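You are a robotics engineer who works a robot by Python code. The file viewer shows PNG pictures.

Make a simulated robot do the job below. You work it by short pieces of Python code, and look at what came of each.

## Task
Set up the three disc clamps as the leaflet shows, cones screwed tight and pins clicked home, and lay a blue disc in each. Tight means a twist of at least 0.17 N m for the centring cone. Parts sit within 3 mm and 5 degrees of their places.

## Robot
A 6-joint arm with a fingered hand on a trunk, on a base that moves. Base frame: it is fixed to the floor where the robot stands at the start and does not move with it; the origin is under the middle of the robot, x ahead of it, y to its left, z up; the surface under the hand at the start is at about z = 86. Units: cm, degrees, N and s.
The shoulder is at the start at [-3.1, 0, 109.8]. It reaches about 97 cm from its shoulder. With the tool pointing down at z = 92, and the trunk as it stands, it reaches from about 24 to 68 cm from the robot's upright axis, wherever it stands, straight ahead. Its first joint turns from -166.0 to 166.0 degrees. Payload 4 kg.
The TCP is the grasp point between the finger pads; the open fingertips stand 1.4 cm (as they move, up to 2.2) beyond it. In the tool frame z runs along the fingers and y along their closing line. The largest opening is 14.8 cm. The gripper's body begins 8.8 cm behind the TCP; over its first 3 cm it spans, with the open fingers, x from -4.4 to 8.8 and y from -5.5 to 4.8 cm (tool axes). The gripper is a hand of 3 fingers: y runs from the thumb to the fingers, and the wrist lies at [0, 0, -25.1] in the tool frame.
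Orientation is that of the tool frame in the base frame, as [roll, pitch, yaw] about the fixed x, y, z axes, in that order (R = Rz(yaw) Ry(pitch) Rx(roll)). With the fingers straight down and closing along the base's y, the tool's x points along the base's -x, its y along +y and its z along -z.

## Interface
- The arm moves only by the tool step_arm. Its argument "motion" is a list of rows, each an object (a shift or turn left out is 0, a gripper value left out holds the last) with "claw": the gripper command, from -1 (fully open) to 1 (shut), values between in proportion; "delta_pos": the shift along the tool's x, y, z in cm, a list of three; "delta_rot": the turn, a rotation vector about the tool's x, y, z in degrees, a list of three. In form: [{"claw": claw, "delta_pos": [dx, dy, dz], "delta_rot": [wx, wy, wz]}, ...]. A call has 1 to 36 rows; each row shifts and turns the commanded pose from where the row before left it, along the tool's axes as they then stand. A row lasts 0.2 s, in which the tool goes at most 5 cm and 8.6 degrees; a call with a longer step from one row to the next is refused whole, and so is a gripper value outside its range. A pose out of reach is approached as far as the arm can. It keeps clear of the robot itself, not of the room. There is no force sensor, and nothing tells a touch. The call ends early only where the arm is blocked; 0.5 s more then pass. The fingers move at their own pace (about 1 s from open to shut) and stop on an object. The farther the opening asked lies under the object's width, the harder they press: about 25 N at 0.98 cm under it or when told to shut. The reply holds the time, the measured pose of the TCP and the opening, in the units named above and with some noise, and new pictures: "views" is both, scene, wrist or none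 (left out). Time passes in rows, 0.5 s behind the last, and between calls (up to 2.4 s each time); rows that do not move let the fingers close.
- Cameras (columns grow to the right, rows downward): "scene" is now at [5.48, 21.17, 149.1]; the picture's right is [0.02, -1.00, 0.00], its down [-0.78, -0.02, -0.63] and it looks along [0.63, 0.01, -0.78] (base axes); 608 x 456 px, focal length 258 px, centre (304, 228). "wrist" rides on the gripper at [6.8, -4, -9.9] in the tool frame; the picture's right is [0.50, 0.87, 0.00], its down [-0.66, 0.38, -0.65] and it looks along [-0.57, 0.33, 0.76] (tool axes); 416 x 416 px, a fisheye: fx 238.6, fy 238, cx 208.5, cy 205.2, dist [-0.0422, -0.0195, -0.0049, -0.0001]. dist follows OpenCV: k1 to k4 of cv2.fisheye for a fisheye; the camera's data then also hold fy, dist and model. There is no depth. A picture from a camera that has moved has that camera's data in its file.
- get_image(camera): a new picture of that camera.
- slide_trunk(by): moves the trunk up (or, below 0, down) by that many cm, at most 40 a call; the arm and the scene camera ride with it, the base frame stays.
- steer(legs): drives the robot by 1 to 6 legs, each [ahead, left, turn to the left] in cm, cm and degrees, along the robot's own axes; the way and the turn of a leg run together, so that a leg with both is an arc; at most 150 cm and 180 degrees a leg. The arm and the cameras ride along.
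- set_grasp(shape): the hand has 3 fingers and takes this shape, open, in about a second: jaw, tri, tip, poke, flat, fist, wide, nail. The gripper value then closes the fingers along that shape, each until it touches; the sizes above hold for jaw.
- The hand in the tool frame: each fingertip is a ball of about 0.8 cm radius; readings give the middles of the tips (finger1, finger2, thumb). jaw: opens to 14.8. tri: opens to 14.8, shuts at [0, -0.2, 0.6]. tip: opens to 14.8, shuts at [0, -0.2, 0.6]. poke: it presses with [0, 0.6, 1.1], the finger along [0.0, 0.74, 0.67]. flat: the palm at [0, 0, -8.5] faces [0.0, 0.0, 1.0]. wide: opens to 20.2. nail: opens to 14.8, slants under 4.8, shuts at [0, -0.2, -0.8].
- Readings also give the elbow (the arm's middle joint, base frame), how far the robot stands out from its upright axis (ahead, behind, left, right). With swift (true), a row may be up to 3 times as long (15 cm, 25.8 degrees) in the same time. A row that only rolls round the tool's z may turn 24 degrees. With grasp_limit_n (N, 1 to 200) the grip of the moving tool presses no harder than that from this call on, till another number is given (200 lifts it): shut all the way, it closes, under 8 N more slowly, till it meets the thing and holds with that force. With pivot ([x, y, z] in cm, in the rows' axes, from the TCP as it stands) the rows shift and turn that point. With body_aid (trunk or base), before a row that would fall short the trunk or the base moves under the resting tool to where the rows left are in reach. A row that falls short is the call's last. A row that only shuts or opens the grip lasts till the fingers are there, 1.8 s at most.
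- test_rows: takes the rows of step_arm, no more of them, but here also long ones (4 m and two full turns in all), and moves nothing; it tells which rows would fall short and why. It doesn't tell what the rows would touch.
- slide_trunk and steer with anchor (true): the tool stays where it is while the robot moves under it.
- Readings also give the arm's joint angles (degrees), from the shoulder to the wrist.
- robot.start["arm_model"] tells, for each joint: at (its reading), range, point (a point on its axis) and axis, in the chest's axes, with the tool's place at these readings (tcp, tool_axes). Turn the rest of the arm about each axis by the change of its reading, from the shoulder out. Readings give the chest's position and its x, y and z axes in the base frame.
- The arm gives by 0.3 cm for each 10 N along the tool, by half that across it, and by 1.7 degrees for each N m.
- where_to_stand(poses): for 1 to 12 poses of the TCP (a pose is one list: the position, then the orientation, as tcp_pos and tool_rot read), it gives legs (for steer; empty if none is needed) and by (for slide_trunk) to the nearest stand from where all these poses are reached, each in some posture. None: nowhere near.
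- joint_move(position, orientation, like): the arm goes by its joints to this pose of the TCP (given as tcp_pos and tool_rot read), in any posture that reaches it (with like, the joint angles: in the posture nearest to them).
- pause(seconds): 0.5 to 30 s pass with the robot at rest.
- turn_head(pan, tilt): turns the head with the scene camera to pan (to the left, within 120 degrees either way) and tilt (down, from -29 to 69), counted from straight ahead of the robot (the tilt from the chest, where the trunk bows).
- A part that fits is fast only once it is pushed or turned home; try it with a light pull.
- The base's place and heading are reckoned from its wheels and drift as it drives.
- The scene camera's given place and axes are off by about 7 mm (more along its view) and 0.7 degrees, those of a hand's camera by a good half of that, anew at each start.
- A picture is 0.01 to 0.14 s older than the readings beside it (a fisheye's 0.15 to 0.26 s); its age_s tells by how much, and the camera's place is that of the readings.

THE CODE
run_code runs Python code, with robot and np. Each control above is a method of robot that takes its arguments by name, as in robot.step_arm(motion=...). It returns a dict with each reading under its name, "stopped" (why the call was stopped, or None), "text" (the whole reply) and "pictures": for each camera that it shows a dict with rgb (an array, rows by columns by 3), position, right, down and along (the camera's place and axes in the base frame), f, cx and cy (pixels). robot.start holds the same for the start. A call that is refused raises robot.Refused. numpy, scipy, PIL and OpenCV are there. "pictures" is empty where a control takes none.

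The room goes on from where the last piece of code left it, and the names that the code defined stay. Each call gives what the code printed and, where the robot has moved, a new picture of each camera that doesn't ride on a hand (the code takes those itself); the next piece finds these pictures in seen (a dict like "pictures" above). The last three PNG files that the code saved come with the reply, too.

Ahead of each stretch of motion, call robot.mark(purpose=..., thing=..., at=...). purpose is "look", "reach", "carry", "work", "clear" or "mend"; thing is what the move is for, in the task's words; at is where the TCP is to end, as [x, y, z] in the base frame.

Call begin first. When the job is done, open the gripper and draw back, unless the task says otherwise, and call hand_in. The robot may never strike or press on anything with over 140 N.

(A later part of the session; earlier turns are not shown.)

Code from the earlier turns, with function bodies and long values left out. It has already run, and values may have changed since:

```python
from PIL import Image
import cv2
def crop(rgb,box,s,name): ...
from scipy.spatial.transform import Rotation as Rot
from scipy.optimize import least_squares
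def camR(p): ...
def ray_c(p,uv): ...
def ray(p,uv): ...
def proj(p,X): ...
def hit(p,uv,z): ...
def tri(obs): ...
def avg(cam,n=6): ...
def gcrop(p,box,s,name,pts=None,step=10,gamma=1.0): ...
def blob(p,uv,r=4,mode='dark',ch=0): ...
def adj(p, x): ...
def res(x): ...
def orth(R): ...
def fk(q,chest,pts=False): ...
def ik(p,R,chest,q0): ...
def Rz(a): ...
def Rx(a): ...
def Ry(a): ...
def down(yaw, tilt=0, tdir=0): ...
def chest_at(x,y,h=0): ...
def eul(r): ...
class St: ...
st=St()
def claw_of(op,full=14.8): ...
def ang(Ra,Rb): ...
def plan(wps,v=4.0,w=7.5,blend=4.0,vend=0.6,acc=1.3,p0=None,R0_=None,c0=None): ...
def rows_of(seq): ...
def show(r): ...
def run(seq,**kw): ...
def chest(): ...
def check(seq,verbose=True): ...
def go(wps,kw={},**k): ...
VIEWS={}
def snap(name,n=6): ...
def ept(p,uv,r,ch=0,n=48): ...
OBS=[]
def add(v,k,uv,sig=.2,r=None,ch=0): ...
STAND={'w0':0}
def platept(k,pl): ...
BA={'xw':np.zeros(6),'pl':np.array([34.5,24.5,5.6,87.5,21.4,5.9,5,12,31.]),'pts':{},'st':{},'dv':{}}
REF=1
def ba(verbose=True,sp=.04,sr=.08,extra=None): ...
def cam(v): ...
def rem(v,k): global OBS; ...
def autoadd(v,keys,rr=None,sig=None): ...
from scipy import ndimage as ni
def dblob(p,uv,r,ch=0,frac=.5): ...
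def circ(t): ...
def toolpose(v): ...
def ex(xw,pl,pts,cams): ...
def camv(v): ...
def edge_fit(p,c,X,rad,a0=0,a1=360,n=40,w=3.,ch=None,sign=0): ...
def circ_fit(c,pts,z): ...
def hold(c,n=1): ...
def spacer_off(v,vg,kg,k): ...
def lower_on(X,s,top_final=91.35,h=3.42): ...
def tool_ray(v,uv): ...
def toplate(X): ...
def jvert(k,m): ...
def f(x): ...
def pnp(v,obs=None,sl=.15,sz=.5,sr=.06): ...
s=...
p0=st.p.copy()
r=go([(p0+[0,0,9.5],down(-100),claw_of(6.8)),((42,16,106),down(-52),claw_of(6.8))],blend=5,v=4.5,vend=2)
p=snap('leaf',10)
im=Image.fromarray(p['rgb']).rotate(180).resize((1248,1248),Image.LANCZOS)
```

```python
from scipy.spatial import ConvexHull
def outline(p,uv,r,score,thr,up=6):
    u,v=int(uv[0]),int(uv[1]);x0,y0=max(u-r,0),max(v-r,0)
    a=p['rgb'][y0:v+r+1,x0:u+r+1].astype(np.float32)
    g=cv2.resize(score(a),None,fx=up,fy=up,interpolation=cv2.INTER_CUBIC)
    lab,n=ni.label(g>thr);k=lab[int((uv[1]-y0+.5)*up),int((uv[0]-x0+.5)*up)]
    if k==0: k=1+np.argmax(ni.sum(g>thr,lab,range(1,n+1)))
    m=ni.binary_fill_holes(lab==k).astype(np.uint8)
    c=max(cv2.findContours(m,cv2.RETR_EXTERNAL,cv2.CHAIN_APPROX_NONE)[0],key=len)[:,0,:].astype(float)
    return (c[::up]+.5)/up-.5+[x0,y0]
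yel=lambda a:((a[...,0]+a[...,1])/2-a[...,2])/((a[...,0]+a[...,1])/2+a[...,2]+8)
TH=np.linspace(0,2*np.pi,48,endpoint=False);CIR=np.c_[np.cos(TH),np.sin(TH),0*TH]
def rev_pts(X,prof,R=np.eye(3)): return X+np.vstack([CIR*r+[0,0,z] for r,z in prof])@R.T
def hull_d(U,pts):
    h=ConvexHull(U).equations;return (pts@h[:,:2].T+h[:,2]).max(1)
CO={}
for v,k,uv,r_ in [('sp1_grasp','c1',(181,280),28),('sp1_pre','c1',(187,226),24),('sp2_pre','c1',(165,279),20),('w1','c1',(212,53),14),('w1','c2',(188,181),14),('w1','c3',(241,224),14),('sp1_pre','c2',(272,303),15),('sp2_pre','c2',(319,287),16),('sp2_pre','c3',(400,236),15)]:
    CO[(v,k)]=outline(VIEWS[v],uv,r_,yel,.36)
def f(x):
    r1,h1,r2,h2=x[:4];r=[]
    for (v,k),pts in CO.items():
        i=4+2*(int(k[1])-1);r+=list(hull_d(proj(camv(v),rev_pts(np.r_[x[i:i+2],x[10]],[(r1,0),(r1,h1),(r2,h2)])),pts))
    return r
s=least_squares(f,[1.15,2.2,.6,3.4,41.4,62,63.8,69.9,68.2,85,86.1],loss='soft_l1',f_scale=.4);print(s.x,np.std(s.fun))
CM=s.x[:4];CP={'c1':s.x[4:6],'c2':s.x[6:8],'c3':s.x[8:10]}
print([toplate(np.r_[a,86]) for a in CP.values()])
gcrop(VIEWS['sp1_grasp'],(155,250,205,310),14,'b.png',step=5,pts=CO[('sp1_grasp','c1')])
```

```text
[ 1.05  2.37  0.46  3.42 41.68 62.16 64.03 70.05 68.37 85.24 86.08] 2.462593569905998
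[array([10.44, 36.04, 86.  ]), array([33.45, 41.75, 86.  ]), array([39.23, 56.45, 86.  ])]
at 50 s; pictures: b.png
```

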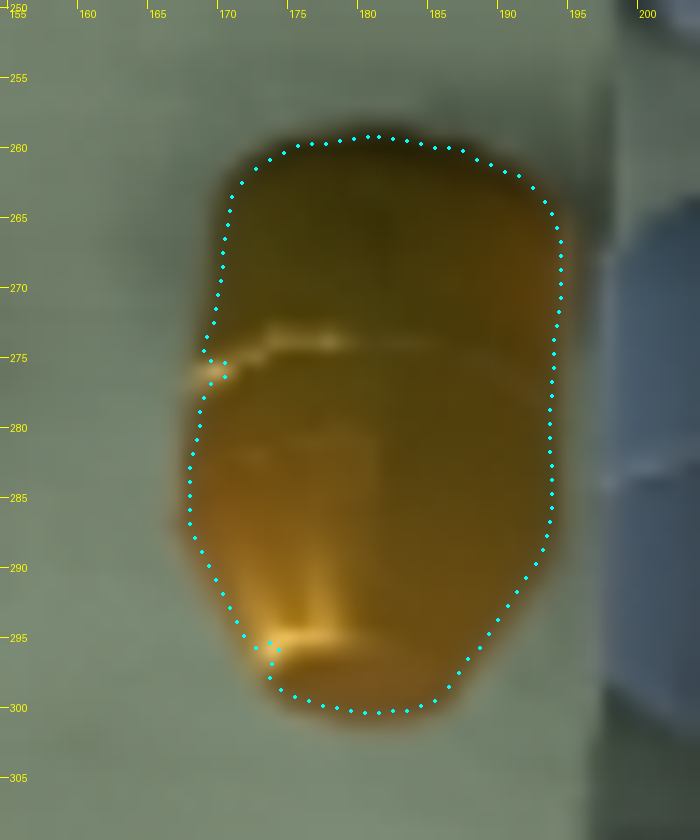

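```python
def go(wps,kw={},settle=1,**k):
    seq=plan(wps,**k); assert check(seq),'out of reach'; return run(seq+[seq[-1]]*settle,**kw)
c1=CP['c1']
r=go([((c1[0],c1[1]-1,99),down(40),claw_of(4.2)),((c1[0],c1[1],93.5),down(43),claw_of(3.8))],blend=5,v=4.5)
p=snap('c1_pre')
def cone_fit(v,X0,z=None,thr=.3,prof=None,mask=None,R=np.eye(3),freez=False,c=None):
    p=VIEWS[v];c=c or camv(v);prof=prof or CPROF
    uv=proj(c,X0+[0,0,1.7]);rr=int(238*2.6/np.linalg.norm(X0-c['position']))+4
    pts=outline(p,uv,rr,yel,thr)
    d=hull_d(proj(c,rev_pts(X0,prof,R)),pts)
    def f(x): return np.r_[hull_d(proj(c,rev_pts(x[:3],[(a+x[3],b+(x[3] if b>3 else -x[3] if b==0 else 0)) for a,b in prof],R)),pts),(x[2]-X0[2])/(1 if freez else .001),x[3]/.01]
    s=least_squares(f,np.r_[X0,0],loss='cauchy',f_scale=.4)
    print('cone',v,s.x,'med res',np.median(np.abs(s.fun)));return s.x[:3],pts
CPROF=[(1.1,0),(1.1,2.4),(.5,3.5)]
X,pts=cone_fit('c1_pre',np.r_[c1,86.1])
gcrop(p,(0,0,416,416),3,'a.png',step=20,gamma=.8,pts=pts)
gcrop(p,(185,110,245,180),14,'b.png',step=5,gamma=.8)
```

```text
rows 18 maxerr 0.00 qmin [ -11.46    2.52    0.     84.35   -2.91   37.09 -119.36] qmax [ 46.46  22.3    0.   123.52   6.95  67.37 -88.75] qend [ -11.46   10.73    0.    123.52   -2.91   37.09 -119.36]
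t 53.8 tcp [41.73, 62.17, 93.31] err [ 0.05  0.01 -0.19] roterr [-0.06  0.21  0.1 ] open 3.7 q [-11.4, 11.1, 0.0, 123.4, -2.9, 37.0, -119.5] stopped None
cone c1_pre [41.62 62.17 86.1  -0.  ] med res 0.315008606975141
at 54 s; pictures: scene, a.png, b.png
```

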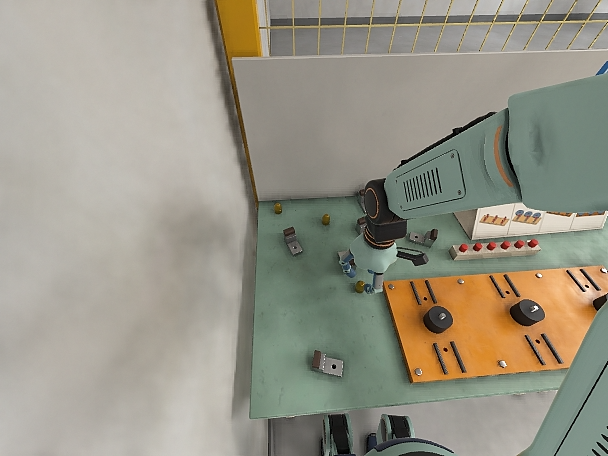

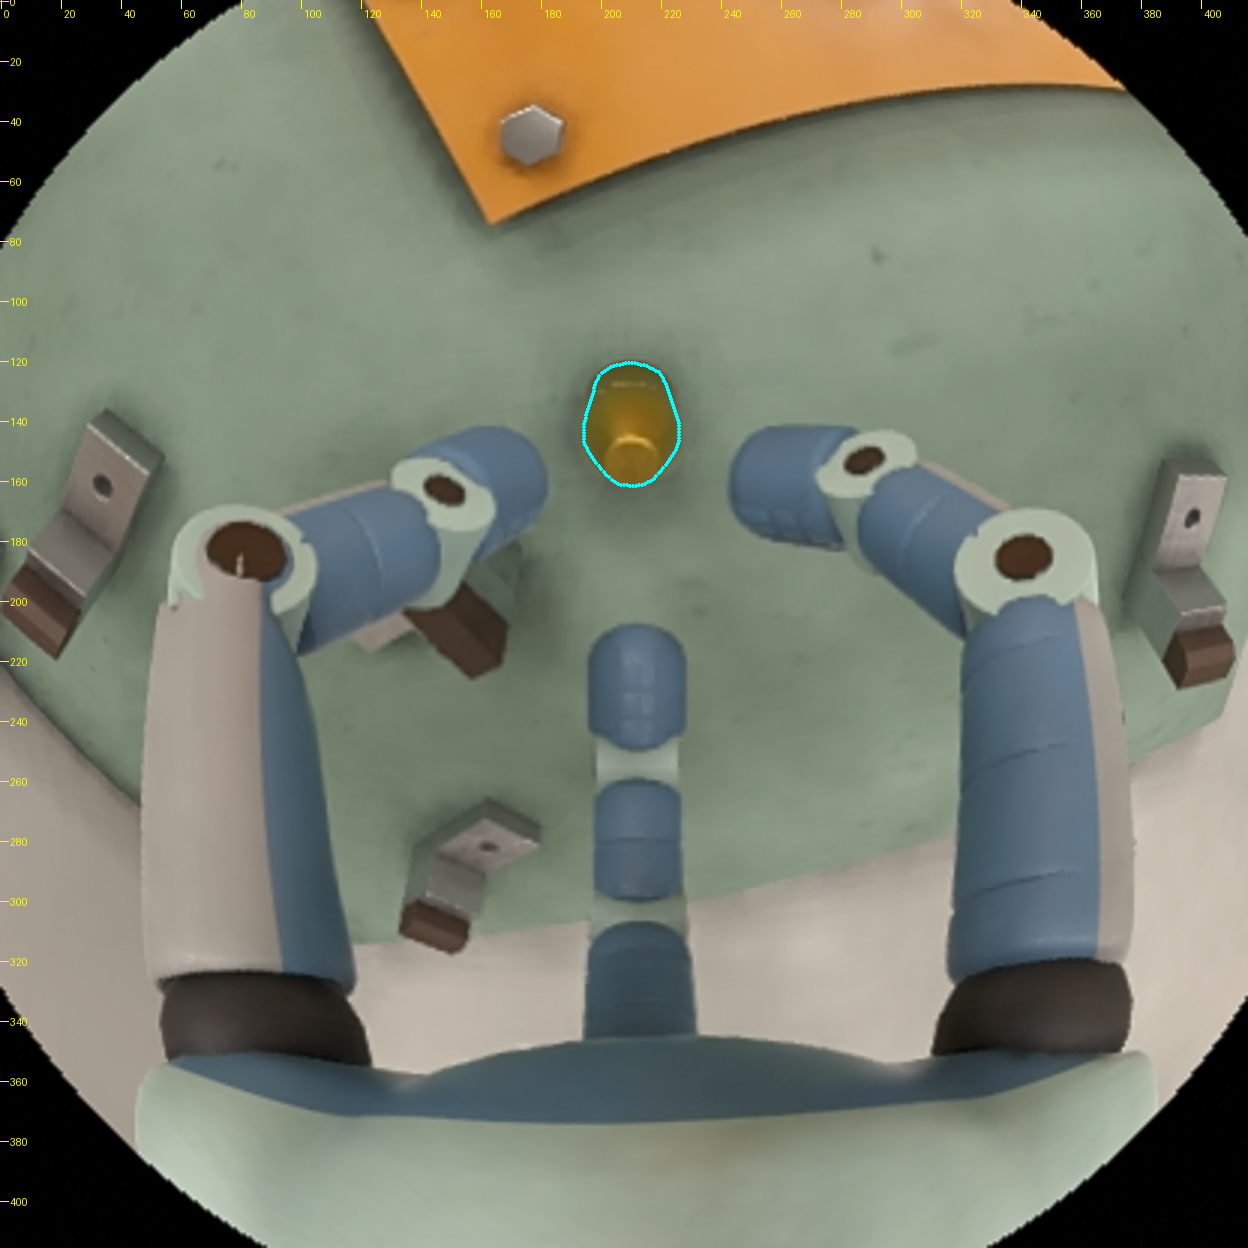

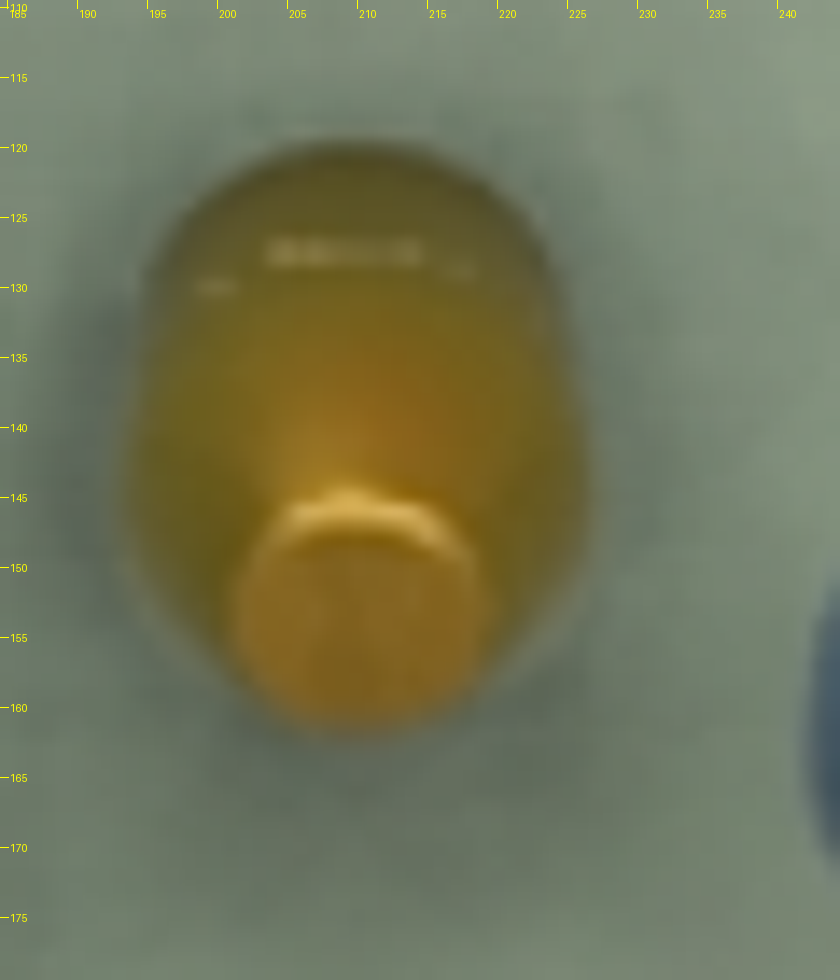

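```python
add('c1_pre','cornerLf',(163.2,74.2),.6);add('c1_pre','scrLf',(177,45.3),.6)
add('c1_pre','j4',(33.8,161.7),.4);add('c1_pre','j2',(162.7,281.7),.4);add('c1_pre','j1',(397.3,172),.5)
ba(extra=ex,verbose=False,sp=.04,sr=.06);print(BA['dv']['c1_pre'])
X,pts=cone_fit('c1_pre',np.r_[c1,86.1],thr=.27)
seq=plan([((X[0],X[1],88.15),None,claw_of(3.4))],v=2.2)
seq.append((seq[-1][0],seq[-1][1],claw_of(1.0)));seq.append(seq[-1])
r=run(seq,grasp_limit_n=15);print(r['fingertips'])
p=snap('c1_grasp');Xg,pts=cone_fit('c1_grasp',X,thr=.27)
gcrop(p,(140,120,280,260),7,'a.png',gamma=.8,pts=pts)
```

```text
cost 54.5 n 168 
xw [-0.27  0.2   0.18 -0.1   0.2   0.15] +- [0.04 0.21 0.24 0.07 0.08 0.05] 
pl [34.71 25.32  5.49 87.96 21.02  5.79  4.78 11.18 30.03] +- [0.04 0.04 0.06 0.32 0.03 0.01 0.11 0.03 0.05] 
stands {0: array([-0.1 , -0.36, -0.05])}
[-0.03 -0.02  0.01  0.01 -0.1   0.11]
cone c1_pre [41.68 62.09 86.1   0.  ] med res 0.31976587162063197
t 56.1 tcp [41.76, 62.21, 88.01] err [ 0.08  0.12 -0.14] roterr [ 0.    0.14 -0.  ] open 2.28 q [-11.1, 17.9, 0.0, 124.8, -3.6, 28.8, -118.9] stopped None
[[1.45, 0.82, 0.44], [-1.53, 0.85, 0.42], [-0.03, -1.78, 0.43]]
cone c1_grasp [41.69 62.16 86.1   0.03] med res 0.5505767572225295
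at 56 s; pictures: scene, a.png
```

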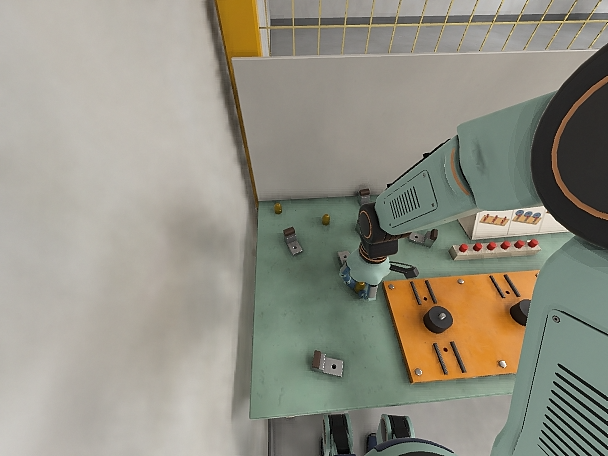

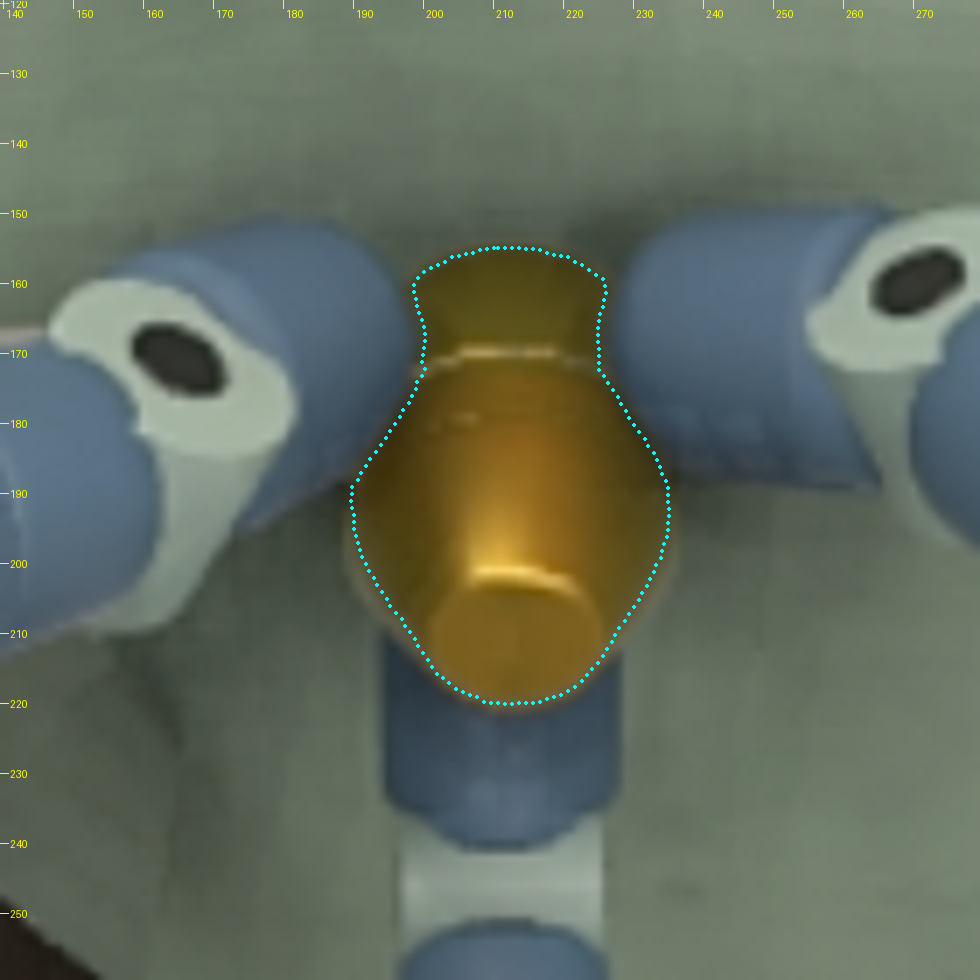

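```python
sL=platept('studL',BA['pl'])
robot.mark(purpose='carry',thing='centring cone 1',at=[sL[0],sL[1],94.4])
r=go([((st.p[0],st.p[1],97.5),None,None),((sL[0],sL[1],98.5),down(53),None),((sL[0],sL[1],97.6),down(53),None)],blend=6,v=4)
p=snap('Lc_hi');print(r['fingertips'])
autoadd('Lc_hi',['Ln','Lf'])
Xh,pts=cone_fit('Lc_hi',Xg+p['position']-VIEWS['c1_grasp']['position']+(np.r_[sL[:2],0]-np.r_[(Xg+p['position']-VIEWS['c1_grasp']['position'])[:2],0]),thr=.27)
gcrop(p,(0,0,416,416),3,'a.png',step=20,gamma=.8,pts=[o[2] for o in OBS if o[0]=='Lc_hi'])
gcrop(p,(160,85,265,230),8,'b.png',gamma=.8,pts=pts)
```

```text
rows 10 maxerr 0.00 qmin [ -11.26   -5.48    0.    123.24   -3.36   30.55 -162.6 ] qmax [  16.71   15.91    0.    136.49    3.99   42.45 -119.09] qend [  16.71   -4.52    0.    136.49    3.99   39.6  -162.6 ]
t 58.5 tcp [32.66, 46.26, 97.38] err [-0.04  0.01 -0.22] roterr [ 0.   0.  -0.3] open 2.29 q [16.7, -4.3, 0.0, 136.6, 4.0, 39.3, -162.5] stopped None
[[1.45, 0.82, 0.44], [-1.4, 0.83, 0.4], [0.02, -1.57, 0.51]]
Ln [275.18 113.22] [-0.86 -3.89]
Lf [147.64 138.81] [-0.3  -4.15]
cone Lc_hi [32.64 46.3  95.53  0.07] med res 3.9369507390194656
at 59 s; pictures: scene, a.png, b.png
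```

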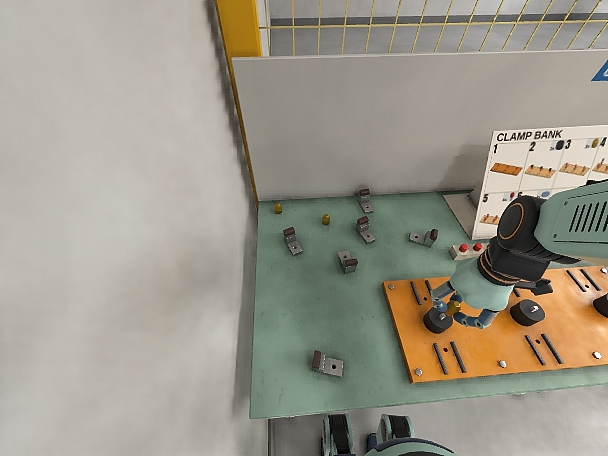

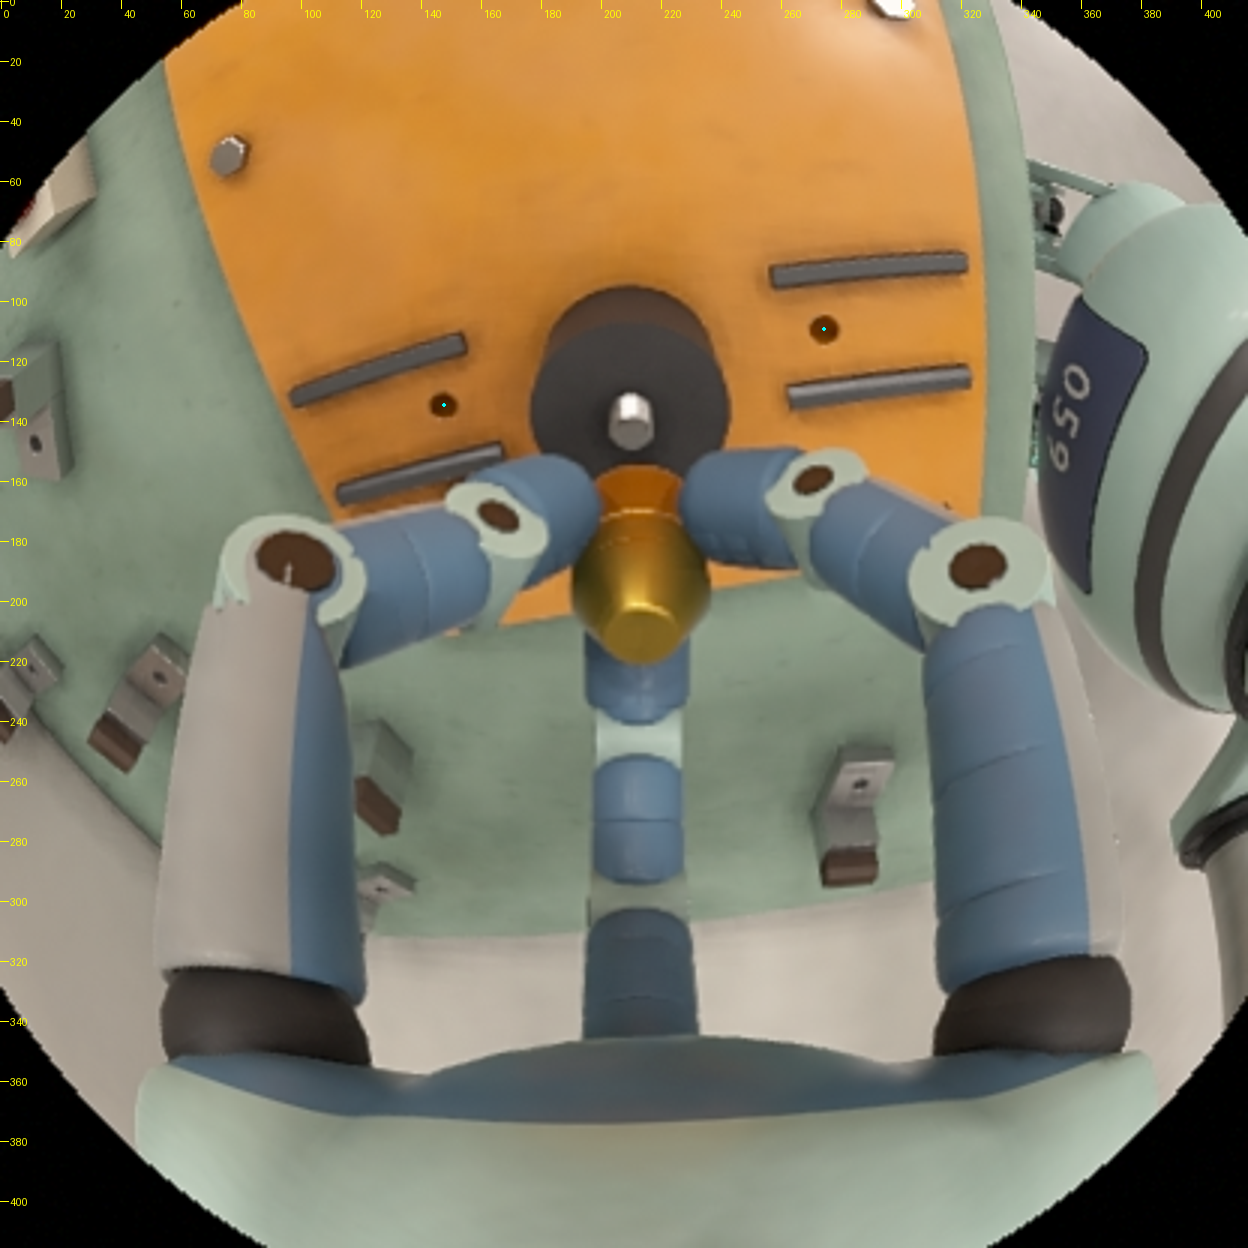

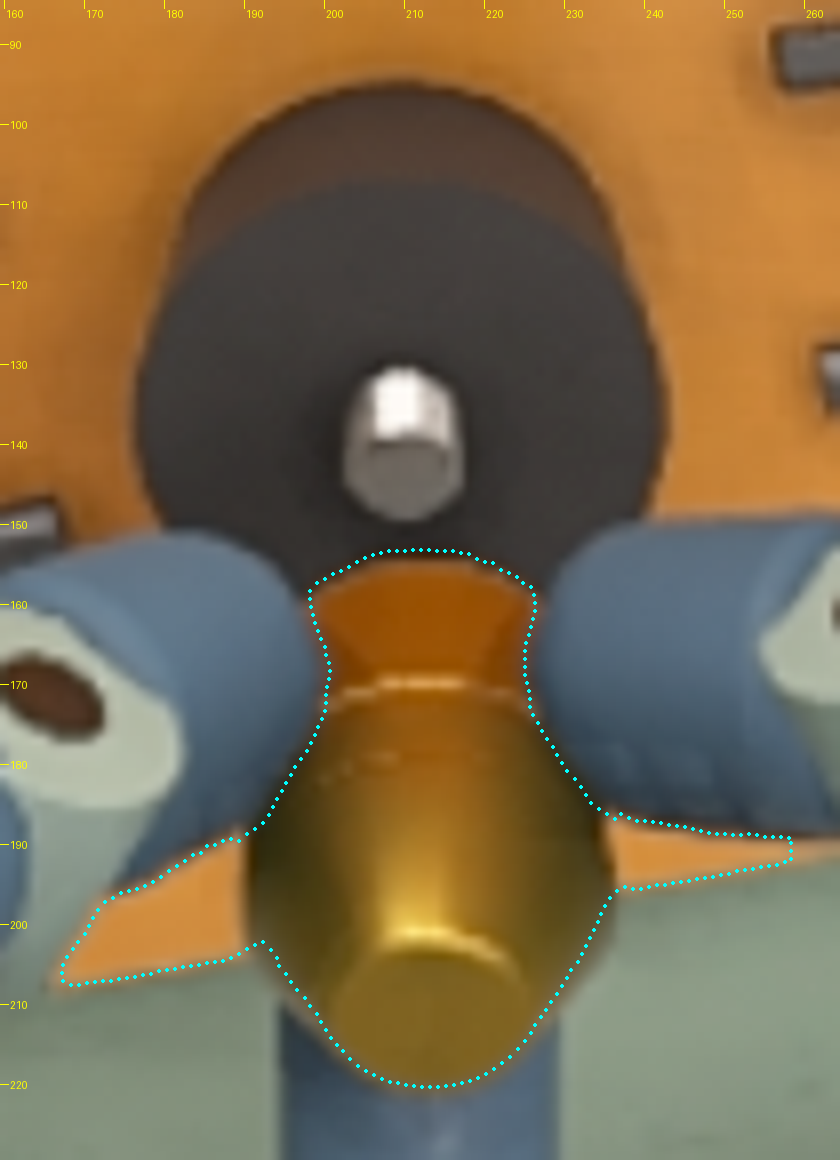

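```python
add('Lc_hi','j1',(286.7,261),.4);add('Lc_hi','j4',(53,225),.5);add('Lc_hi','j6',(11.7,147.7),.5);add('Lc_hi','j2',(127,296),.6)
add('Lc_hi','studL',(210,144.2),.4)
add('L_up','studL',(211.7,172.5),.6)
ba(extra=ex,verbose=True,sp=.05,sr=.07)
gcrop(VIEWS['L_up'],(180,140,245,200),10,'a.png',pts=[(211.7,172.5)])
```

```text
cost 66.2 n 184 
xw [-0.25  0.22  0.19 -0.13  0.18  0.12] +- [0.03 0.21 0.25 0.07 0.07 0.06] 
pl [34.73 25.29  5.5  87.94 21.04  5.79  4.77 11.18 30.04] +- [0.03 0.04 0.06 0.33 0.03 0.01 0.06 0.03 0.05] 
stands {0: array([-0.09, -0.29, -0.04])}
L_hi [-0.01 -0.05  0.02  0.11 -0.01  0.01] {'Rn': (0.2, 0.2), 'Rf': (-0.2, 0.0), 'j6': (-0.1, -0.2), 'cornerLf': (0.5, 0.2), 'scrLf': (0.4, 0.1), 'scrLn': (-0.3, 0.2), 'cornerLn': (-0.2, -0.3), 'j4': (0.3, -0.1), 'Ln': (0.0, -0.0), 'Lf': (-0.1, 0.1), 'Mn': (0.1, -0.7), 'Mf': (-0.3, -0.5)}
L_lo [-0.04 -0.01  0.05  0.   -0.06  0.02] {'Ln': (0.0, 0.0), 'Mn': (0.1, -0.1), 'Mf': (-0.2, 0.0), 'j6': (-0.2, 0.1), 'cornerLf': (0.1, 0.3), 'cornerLn': (-0.1, -0.2), 'scrLf': (-0.3, 0.1), 'scrLn': (0.1, -0.1), 'Lf': (-0.0, -0.0)}
L_up [ 0.01 -0.04  0.13  0.07  0.02 -0.05] {'Mn': (0.3, -0.4), 'Mf': (-0.0, -0.4), 'j6': (-0.2, -0.4), 'cornerLf': (-0.1, -0.1), 'cornerLn': (0.8, 0.3), 'studL': (-0.3, 0.9)}
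Lc_hi [ 0.02  0.26 -0.04 -0.24  0.03 -0.06] {'Ln': (0.0, 0.0), 'Lf': (0.0, 0.1), 'j1': (0.3, 0.3), 'j4': (-0.1, 0.7), 'j6': (-0.6, -0.1), 'j2': (0.4, 0.7), 'studL': (-0.2, -0.5)}
M_lo [ 0.06 -0.02  0.    0.01  0.05 -0.01] {'Mn': (0.0, -0.1), 'Mf': (-0.0, -0.0), 'Rn': (0.4, 0.2), 'Rf': (-0.0, -0.0)}
R_lo [-0.01  0.1  -0.1  -0.03 -0.01  0.03] {'Rn': (-0.3, -0.1), 'Rf': (0.3, 0.1)}
c1_pre [-0.05 -0.05  0.01  0.03 -0.15  0.16] {'cornerLf': (0.2, 0.2), 'scrLf': (0.2, -0.4), 'j4': (-0.1, -0.6), 'j2': (-0.6, -0.1), 'j1': (-1.1, 0.8)}
sp1_grasp [-0.01 -0.02  0.04  0.   -0.01  0.01] {'j1': (0.0, 0.2), 'sp1g': (-0.0, -0.0)}
sp1_pre [-0.03 -0.05 -0.05  0.02  0.   -0.04] {'sp1': (0.0, 0.0), 'j1': (-0.2, -0.2), 'Ln': (-0.1, -0.1), 'j2': (0.0, -0.5), 'j6': (0.3, 0.0), 'cornerLf': (-0.6, 1.3), 'scrLf': (0.8, 0.3), 'scrLn': (0.1, 0.1), 'cornerLn': (0.5, -0.1), 'studL': (-0.2, -0.3), 'sp3': (-0.1, 0.0)}
sp2_grasp [-0.01 -0.04  0.    0.01 -0.   -0.  ] {'sp2g': (-0.0, -0.0)}
sp2_pre [ 0.02  0.06 -0.01 -0.05  0.04 -0.01] {'sp2': (-0.0, 0.0), 'j2': (0.2, 0.1), 'j3': (0.2, 0.4), 'j4': (0.2, -0.0)}
sp3_grasp [ 0.01  0.04  0.   -0.01  0.    0.  ] {'sp3g': (0.0, 0.0)}
sp3_pre [-0.02 -0.02  0.01  0.01 -0.   -0.01] {'sp3': (0.0, -0.0), 'j5': (-0.1, -0.0), 'j6': (0.0, 0.0)}
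w0 [ 0.    0.02 -0.02 -0.    0.01  0.01] {'Rn': (-0.1, -0.2), 'Rf': (-0.0, 0.0), 'Mn': (0.0, 0.3), 'Mf': (0.1, -0.1)}
w1 [ 0.06  0.01 -0.01 -0.02  0.06  0.  ] {'sp1': (0.0, -0.0), 'j1': (-0.1, 0.0), 'j3': (0.1, -0.1), 'j6': (-0.1, -0.0), 'j2': (0.2, -0.2), 'cornerLf': (-0.1, -0.1), 'scrLf': (0.2, 0.1), 'Lf': (0.6, 0.1), 'j4': (0.1, -0.0), 'j5': (0.0, 0.2), 'sp2': (0.1, 0.1), 'sp3': (-0.5, 0.2)}
{'j1': [23.37, 69.81, 87.13], 'j2': [53.51, 79.18, 87.13], 'j3': [50.8, 65.21, 87.13], 'j4': [58.04, 57.81, 87.13], 'j5': [69.89, 56.47, 87.13], 'j6': [58.01, 43.69, 87.14], 'scrLf': [41.45, 54.64, 88.32], 'scrLn': [22.51, 52.75, 88.31], 'sp1': [32.38, 67.22, 89.58], 'sp1g': [32.29, 67.26, 89.59], 'sp2': [37.14, 82.17, 89.57], 'sp2g': [37.2, 82.26, 89.59], 'sp3': [70.8, 48.85, 89.58], 'sp3g': [70.82, 48.81, 89.57]}
at 59 s; pictures: a.png
```

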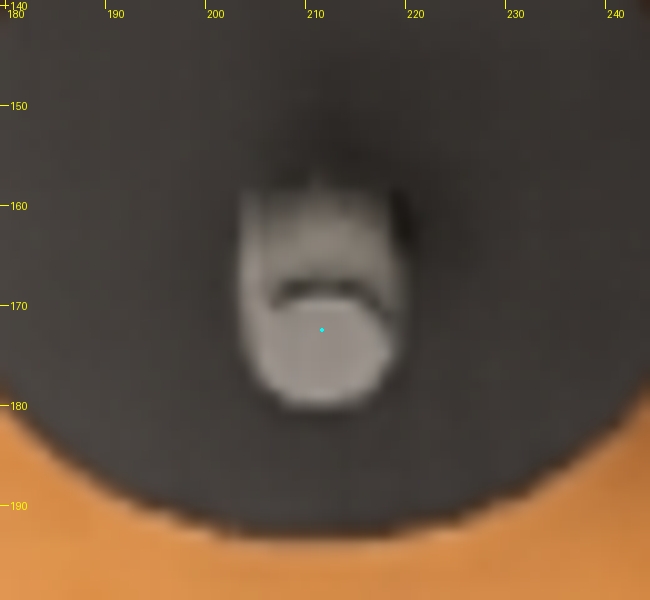

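```python
add('L_up','studL',(211.6,174.5),.5)
r=robot.pause(seconds=.5);st.r=r;show(r)
p=snap('Lc_hi2');q=VIEWS['Lc_hi']
print(p['position'],q['position'],p['along']*100,q['along']*100,p['right']*100,q['right']*100)
for uv in ((274.3,109.3),(147.3,134.7)): print(dblob(p,uv,8),dblob(q,uv,8))
print(r['text'])
```

```text
t 59.0 tcp [32.65, 46.27, 97.4] err [-0.05  0.02 -0.2 ] roterr [-0.14 -0.02 -0.3 ] open 2.29 q [16.6, -4.3, 0.0, 136.6, 3.9, 39.3, -162.3] stopped None
[ 31.63  38.51 107.43] [ 31.64  38.48 107.4 ] [  8.29  64.73 -75.76] [  8.26  64.84 -75.67] [-99.2  12.6  -0.1] [-99.21  12.54  -0.09]
[275.35 112.4 ] [274.32 109.32]
[146.77 138.63] [147.34 134.65]
clock: 59.0
tcp_pos: [32.65, 46.27, 97.4]
tool_rot: [-179.9, -0.1, -127.3]
opening: 2.29
shape: jaw
fingertips: [[1.45, 0.82, 0.44], [-1.56, 0.77, 0.55], [0.02, -1.57, 0.51]]
joint angles: [16.6, -4.3, 0.0, 136.6, 3.9, 39.3, -162.3]
elbow: [9.3, 54.48, 147.13]
trunk travel left (down, up): [-25.0, 6.7]
robot x, y, heading: [5.59, 54.96, 0.4]
stands out: [32.8, 29.3, 33.3, 26.0]
chest position: [-0.45, 54.6, 110.29]
chest axes: [[0.988, -0.0001, -0.1542], [0.0001, 1.0, 0.0], [0.1542, 0.0, 0.988]]
head pan, tilt: [1.2, 51.1]
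at 59 s; pictures: scene
```

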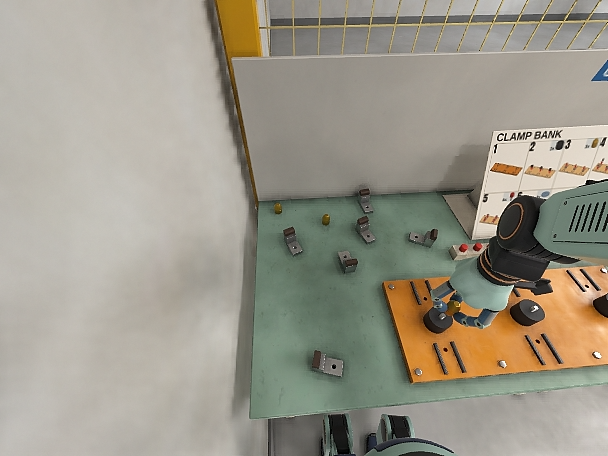

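```python
OBS[:]=[o for o in OBS if o[0]!='Lc_hi']
SETTLED={'w0','w1','Lc_hi2','sp1_grasp','sp2_grasp','sp3_grasp','c1_grasp'}
def ba(verbose=True,sp=.04,sr=.06,extra=None):
    views=sorted({o[0] for o in OBS});stands=sorted({STAND.get(v,1) for v in views}-{REF})
    names=sorted({o[1] for o in OBS if platept(o[1],BA['pl']) is None})
    for k in names:
        if k not in BA['pts']:
            oo=[o for o in OBS if o[1]==k]
            BA['pts'][k]=tri([(cam(o[0]),o[2]) for o in oo])[0] if len(oo)>1 else hit(cam(oo[0][0]),oo[0][2],89.4)
    x0=np.r_[BA['xw'],BA['pl'],np.ravel([BA['dv'].get(v,np.zeros(6)) for v in views]),np.ravel([BA['st'].get(s,np.zeros(3)) for s in stands]),np.ravel([BA['pts'][k] for k in names])]
    CR={v:camR(VIEWS[v]) for v in views};OV={v:[o for o in OBS if o[0]==v] for v in views}
    def unpack(x):
        i=15;dv={v:x[i+6*j:i+6*j+6] for j,v in enumerate(views)};i+=6*len(views)
        sd={s:x[i+3*j:i+3*j+3] for j,s in enumerate(stands)};i+=3*len(stands)
        return x[:6],x[6:15],dv,sd,{k:x[i+3*j:i+3*j+3] for j,k in enumerate(names)}
    def f(x,detail=False):
        xw,pl,dv,sd,pts=unpack(x);cams={v:adj(adj(VIEWS[v],xw),dv[v]) for v in views};r=[];det=[]
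        for v in views:
            oo=OV[v]
            X=np.array([pts[o[1]] if o[1] in pts else platept(o[1],pl) for o in oo])
            s=STAND.get(v,1)
            if s!=REF: X=(X-[35,25,0])@Rz(sd[s][2]).T+[35+sd[s][0],25+sd[s][1],0]
            e=proj(cams[v],X)-np.array([o[2] for o in oo])
            r+=list((e/np.array([o[3] for o in oo])[:,None]).ravel())
            if detail: det.append((v,{o[1]:tuple(np.round(a,1)) for o,a in zip(oo,e)}))
            w=CR[v]@dv[v][:3]
            if v in SETTLED: r+=list(w/sp)+list(dv[v][3:]/sr)
            else: r+=list((w-[0,0,.1])/[.1,.1,.2])+list(dv[v][3:]/.15)
        r+=list(xw[:3]/.3)+list(xw[3:]/.35)
        for s in stands: r+=list(sd[s]/2)
        for k in names: r+=list((pts[k]-BA['pts'][k])/20)
        r+=list((pl-BA['pl'])/20)
        jz=[pts[k][2] for k in names if k[0]=='j' and len(k)==2]; r+=list((np.array(jz)-np.mean(jz))/.02)
        sz=[pts[k][2] for k in names if k[:2]=='sp']; r+=list((np.array(sz)-np.mean(sz))/.03)
        if extra: r+=extra(xw,pl,pts,cams)
        return det if detail else np.array(r)
    s=least_squares(f,x0,loss='soft_l1',f_scale=2.,max_nfev=15)
    xw,pl,dv,sd,pts=unpack(s.x);BA.update(xw=xw,pl=pl);BA['dv'].update(dv);BA['st'].update(sd);BA['pts'].update(pts)
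    C=np.linalg.pinv(s.jac.T@s.jac);sg=np.sqrt(np.diag(C))
    print('cost',round(s.cost,1),'n',len(s.fun)-len(x0),'\nxw',xw,'+-',sg[:6],'\npl',pl,'+-',sg[6:15],'\nstands',sd)
    if verbose:
        for v,d in f(s.x,True): print(v,CR[v]@dv[v][:3],dv[v][3:],'max res',max(np.abs(a).max() for a in d.values()))
        print({k:np.round(a,2).tolist() for k,a in pts.items()})
def snap(name,n=6,wait=.5):
    if wait: st.r=robot.pause(seconds=wait);SETTLED.add(name)
    p=avg('wrist',n);p['tcp']=np.array(st.r['tcp_pos']);p['R']=eul(st.r['tool_rot']);p['tips']=np.array(st.r['fingertips']);p['cmd']=(st.p.copy(),st.R.copy());VIEWS[name]=p;return p
autoadd('Lc_hi2',['Ln','Lf']);autoadd('Lc_hi2',['j1','j4','j6'],sig=.5)
gcrop(VIEWS['Lc_hi2'],(160,85,265,230),8,'b.png',gamma=.8,step=5)
ba(extra=ex)
```

```text
Ln [274.82 112.53] [ 0.53 -0.13]
Lf [147.35 138.23] [-0.58  0.4 ]
j1 [287.38 263.77] [-0.09  0.99]
j4 [ 53.1  228.43] [-0.73  0.31]
j6 [ 10.91 150.29] [-0.37  0.15]
cost 30.1 n 180 
xw [-0.26  0.24  0.21 -0.07  0.18  0.15] +- [0.04 0.22 0.25 0.08 0.09 0.08] 
pl [34.73 25.29  5.52 88.01 21.01  5.8   4.81 11.17 30.01] +- [0.05 0.05 0.09 0.33 0.04 0.01 0.07 0.03 0.06] 
stands {0: array([-0.1 , -0.33, -0.09])}
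L_hi [-0.01 -0.02  0.03] [ 0.14 -0.   -0.02] max res 0.6
L_lo [-0.03 -0.04  0.04] [-0.01 -0.08 -0.02] max res 0.3
L_up [ 0.01 -0.05 -0.13] [-0.    0.07 -0.08] max res 0.4
Lc_hi2 [-0.    0.   -0.04] [ 0.01  0.01 -0.01] max res 0.2
M_lo [0.05 0.04 0.08] [ 0.02  0.09 -0.05] max res 0.2
R_lo [-0.    0.05  0.33] [ 0.02 -0.01  0.04] max res 0.0
c1_pre [ 0.02 -0.07  0.01] [-0.01 -0.31  0.32] max res 0.5
sp1_grasp [ 0.   -0.02 -0.02] [ 0.   -0.01  0.  ] max res 0.1
sp1_pre [-0.09 -0.02  0.1 ] [ 0.   -0.01 -0.03] max res 1.2
sp2_grasp [-0.01  0.01 -0.01] [ 0.01 -0.   -0.  ] max res 0.0
sp2_pre [ 0.04 -0.04  0.22] [-0.04  0.03 -0.02] max res 0.2
sp3_grasp [ 0.02 -0.02  0.02] [-0.01  0.    0.  ] max res 0.0
sp3_pre [-0.07 -0.03 -0.01] [ 0.01 -0.03 -0.09] max res 0.1
w0 [0.   0.   0.03] [-0.01  0.01  0.01] max res 0.3
w1 [-0.01  0.03  0.03] [-0.02  0.02  0.01] max res 0.5
{'j1': [23.39, 69.8, 87.22], 'j2': [53.54, 79.11, 87.22], 'j3': [50.8, 65.16, 87.22], 'j4': [58.01, 57.76, 87.22], 'j5': [69.81, 56.42, 87.22], 'j6': [57.97, 43.68, 87.22], 'scrLf': [41.44, 54.62, 88.41], 'scrLn': [22.51, 52.73, 88.39], 'sp1': [32.4, 67.19, 89.63], 'sp1g': [32.27, 67.26, 89.64], 'sp2': [37.17, 82.09, 89.63], 'sp2g': [37.19, 82.26, 89.64], 'sp3': [70.72, 48.83, 89.63], 'sp3g': [70.8, 48.83, 89.62]}
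at 59 s; pictures: b.png
```

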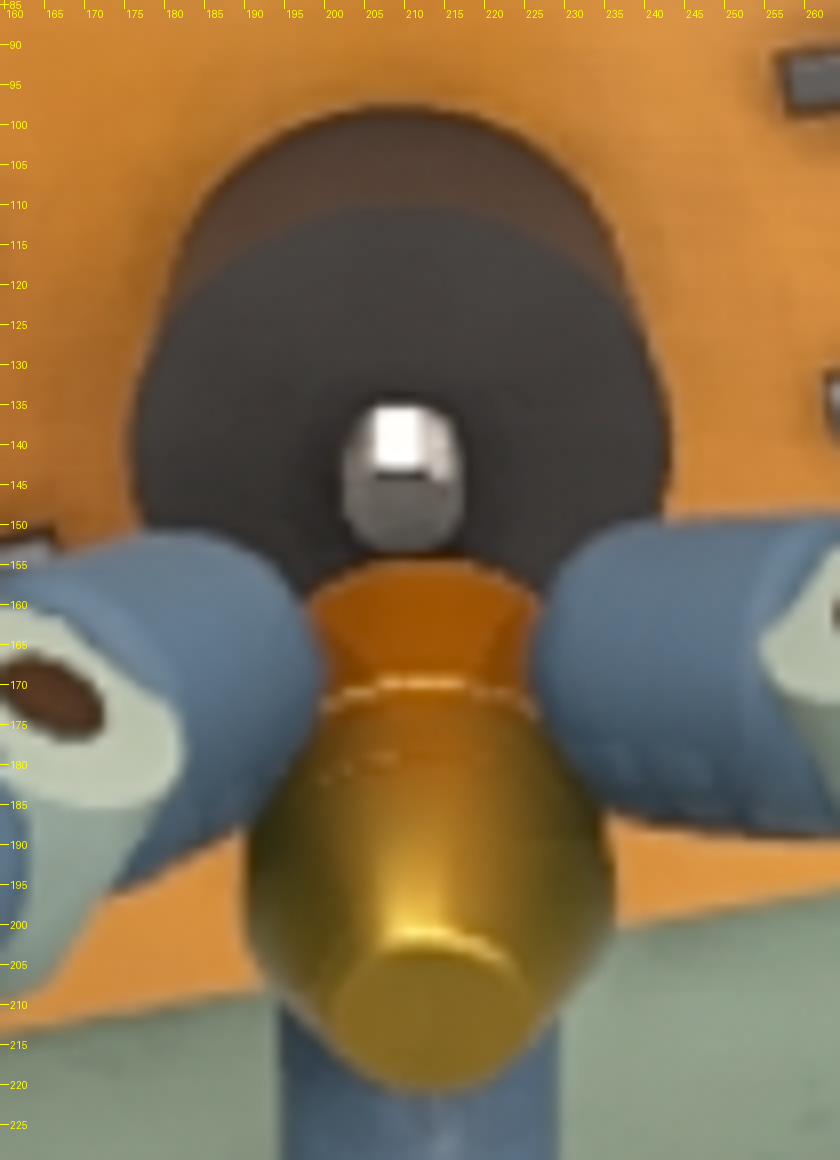

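```python
def edge_search(p,U,N,w=2.5,minmag=3):
    g=p['rgb'].astype(float)**1.0;s=np.arange(-w,w+.01,.125);out=[];ok=[]
    Q=U[:,None,:]+s[None,:,None]*N[:,None,:]
    pr=np.stack([ni.map_coordinates(g[...,k],[Q[...,1],Q[...,0]],order=3,mode='nearest') for k in range(3)],-1)
    d=np.gradient(pr,axis=1)*8
    lum=d@np.array([.3,.59,.11]);mag=np.sqrt(lum**2+.15*((d-lum[...,None])**2).sum(-1))
    for u,nn,m in zip(U,N,mag):
        i=np.argmax(m*np.exp(-.5*(s/(1.2*w))**2));k=(np.abs(s-s[i])<1.3)&(m>.55*m[i])
        out.append(u+nn*(s[k]*(m[k]-.55*m[i])).sum()/(m[k]-.55*m[i]).sum());ok.append(1<i<len(s)-2 and m[i]>minmag)
    return np.array(out),np.array(ok)
def hull_samples(U,step=1.5):
    h=ConvexHull(U);V=U[h.vertices];V=np.vstack([V,V[:1]]);L=np.r_[0,np.cumsum(np.linalg.norm(np.diff(V,axis=0),axis=1))]
    t=np.arange(0,L[-1],step);P=np.c_[np.interp(t,L,V[:,0]),np.interp(t,L,V[:,1])]
    T=np.roll(P,-1,0)-np.roll(P,1,0);T/=np.linalg.norm(T,axis=1)[:,None];return P,np.c_[T[:,1],-T[:,0]]
def rev_edges(v,c,X,prof,R=np.eye(3),mask=None,w=2.5):
    P,N=hull_samples(proj(c,rev_pts(X,prof,R)))
    if mask is not None: m=mask(P);P,N=P[m],N[m]
    E,ok=edge_search(VIEWS[v],P,N,w);return E[ok]
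held_mask=lambda P:((P[:,1]<162)&(np.abs(P[:,0]-212.5)<11))|(P[:,1]>189)
x=np.r_[1.2,2.4,.55,3.5,41.68,62.16]
for it in range(3):
    prof=[(x[0],0),(x[0],x[1]),(x[2],x[3])]
    Eg=rev_edges('c1_grasp',camv('c1_grasp'),np.r_[x[4:6],86.2],prof,mask=held_mask)
    s=least_squares(lambda x:hull_d(proj(camv('c1_grasp'),rev_pts(np.r_[x[4:6],86.2],[(x[0],0),(x[0],x[1]),(x[2],x[3])])),Eg),x,loss='soft_l1',f_scale=.2);x=s.x;print(x,np.std(s.fun))
gcrop(VIEWS['c1_grasp'],(180,145,245,230),10,'a.png',gamma=.8,pts=Eg)
g=VIEWS['c1_grasp'];print('tool',g['R'].T@(np.r_[x[4:6],86.2]-g['tcp']),'cmd',g['cmd'][0])
CPROF=[(x[0],0),(x[0],x[1]),(x[2],x[3])];Xg=np.r_[x[4:6],86.2]
def held_fit(v,X0,prof,mask,c=None,sz=.03,stilt=1.0):
    c=c or camv(v);x=np.r_[X0,0,0]
    def pts(x): return proj(c,rev_pts(x[:3],prof,Rot.from_rotvec(np.radians([x[3],x[4],0])).as_matrix()))
    for it in range(4):
        E=rev_edges(v,c,x[:3],prof,Rot.from_rotvec(np.radians([x[3],x[4],0])).as_matrix(),mask,w=4 if it==0 else 2)
        s=least_squares(lambda x:np.r_[hull_d(pts(x),E)/.5,(x[2]-X0[2])/sz,x[3:]/stilt],x,loss='soft_l1');x=s.x
    print('held',v,x,'rms px %.2f'%(np.std(s.fun[:-3])*.5),len(E));return x,E
def carry_pt(X,v0,v1):
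    a,b=camv(v0),camv(v1);return b['position']+camR(b)@camR(a).T@(X-a['position'])
X0=carry_pt(Xg,'c1_grasp','Lc_hi2');print(X0)
xh,E=held_fit('Lc_hi2',X0,CPROF,held_mask)
sL=platept('studL',BA['pl']);print('stud',sL,'off',xh[:3]-sL)
gcrop(VIEWS['Lc_hi2'],(180,125,245,230),10,'b.png',gamma=.8,pts=np.vstack([E,proj(camv('Lc_hi2'),sL+CIR[::3]*.42)]))
```

```text
[ 1.24  2.25  0.62  3.36 41.71 62.21] 0.5581058294099511
[ 1.24  2.21  0.63  3.35 41.72 62.22] 0.6151353832706924
[ 1.23  2.26  0.62  3.37 41.71 62.21] 0.5249942146230487
tool [0.03 0.03 1.81] cmd [41.68 62.09 88.15]
[32.66 46.41 95.63]
held Lc_hi2 [32.62 46.4  95.61 -1.19  0.37] rms px 0.43 75
stud [32.71 46.2  92.82] off [-0.1   0.2   2.79]
at 59 s; pictures: a.png, b.png
```

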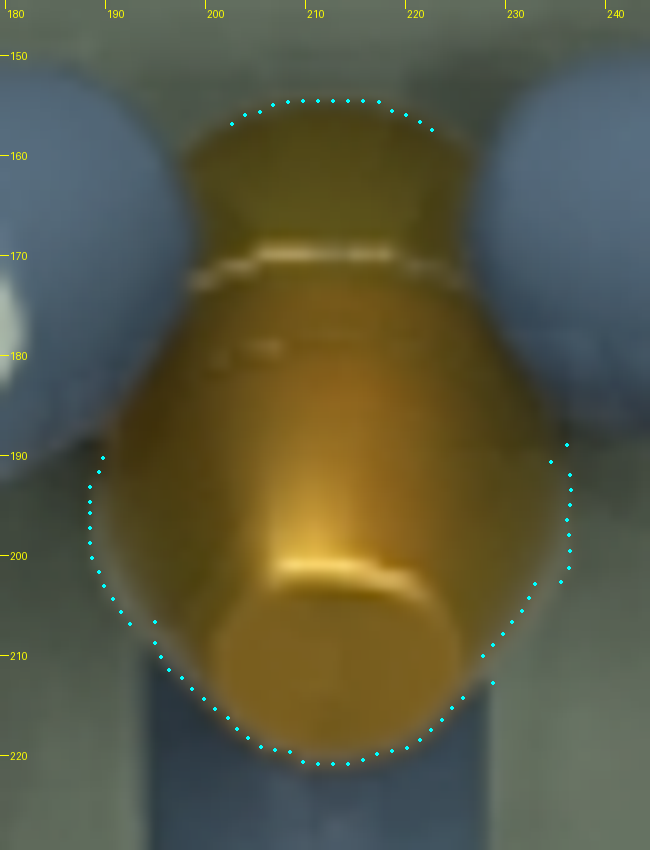

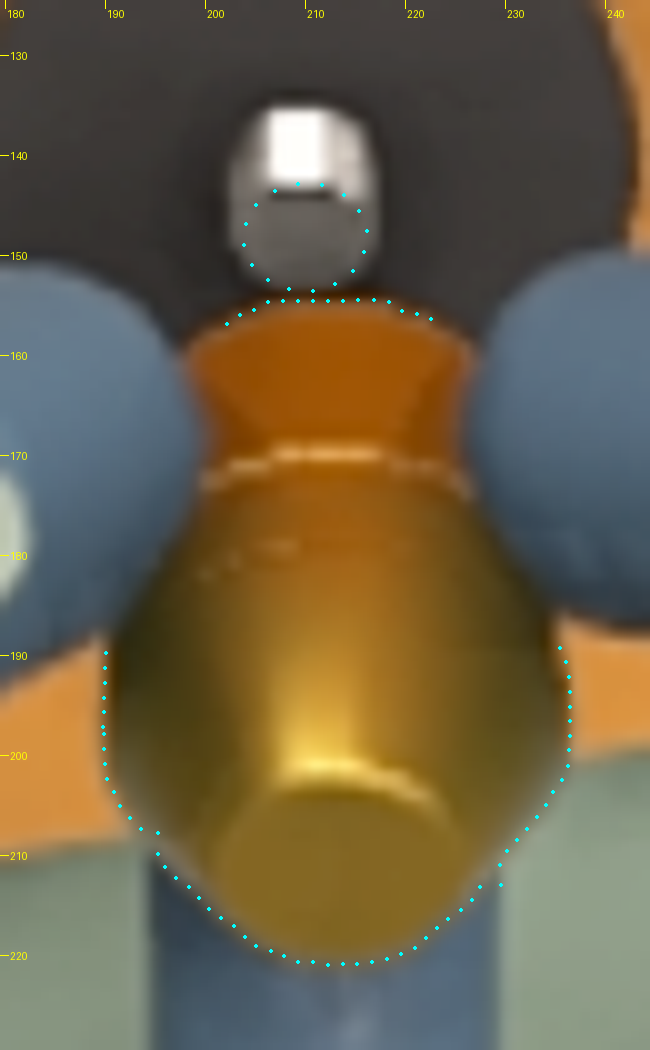

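```python
CPROF=[(1.21,0),(1.21,2.28),(.61,3.38)]
p0=st.p+[.06,-.14,0]
seq=[(p0-[0,0,z],st.R,st.claw) for z in (.6,1.5,2.2,2.6,2.9,3.15)]
r=run(seq)
def cone_state(name,ref):
    p=snap(name);X0=carry_pt(ref[1],ref[0],name);x,E=held_fit(name,X0,CPROF,held_mask,sz=.3,stilt=.5)
    print('  expected',X0,'| cam in cmd',p['cmd'][1].T@(p['position']-p['cmd'][0]),'tips',p['tips'].tolist(),'open',st.r['opening'],'edge v top %.2f bot %.2f'%(E[:,1].min(),E[:,1].max()));show(st.r)
    gcrop(p,(150,110,275,240),7,'a.png',gamma=.8,pts=E);return x
print(VIEWS['Lc_hi2']['cmd'][1].T@(VIEWS['Lc_hi2']['position']-VIEWS['Lc_hi2']['cmd'][0]))
x=cone_state('Lc_on',('Lc_hi2',np.array([32.64,46.38,95.62])))
```

```text
t 60.7 tcp [32.69, 46.2, 94.27] err [-0.07  0.09 -0.18] roterr [-0.08  0.06 -0.3 ] open 2.28 q [16.6, 0.2, 0.0, 138.3, 4.5, 33.2, -163.0] stopped None
[ 6.82 -3.8  -9.83]
held Lc_on [32.81 46.1  92.66  0.34  0.26] rms px 0.38 74
  expected [32.8  46.2  92.52] | cam in cmd [ 6.82 -3.9  -9.83] tips [[1.45, 0.82, 0.44], [-1.51, 0.78, 0.42], [-0.03, -1.75, 0.46]] open 2.3 edge v top 154.19 bot 220.66
t 61.2 tcp [32.69, 46.2, 94.28] err [-0.07  0.09 -0.17] roterr [-0.08  0.06 -0.3 ] open 2.3 q [16.6, 0.1, 0.0, 138.3, 4.5, 33.2, -163.0] stopped None
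at 61 s; pictures: scene, a.png
```

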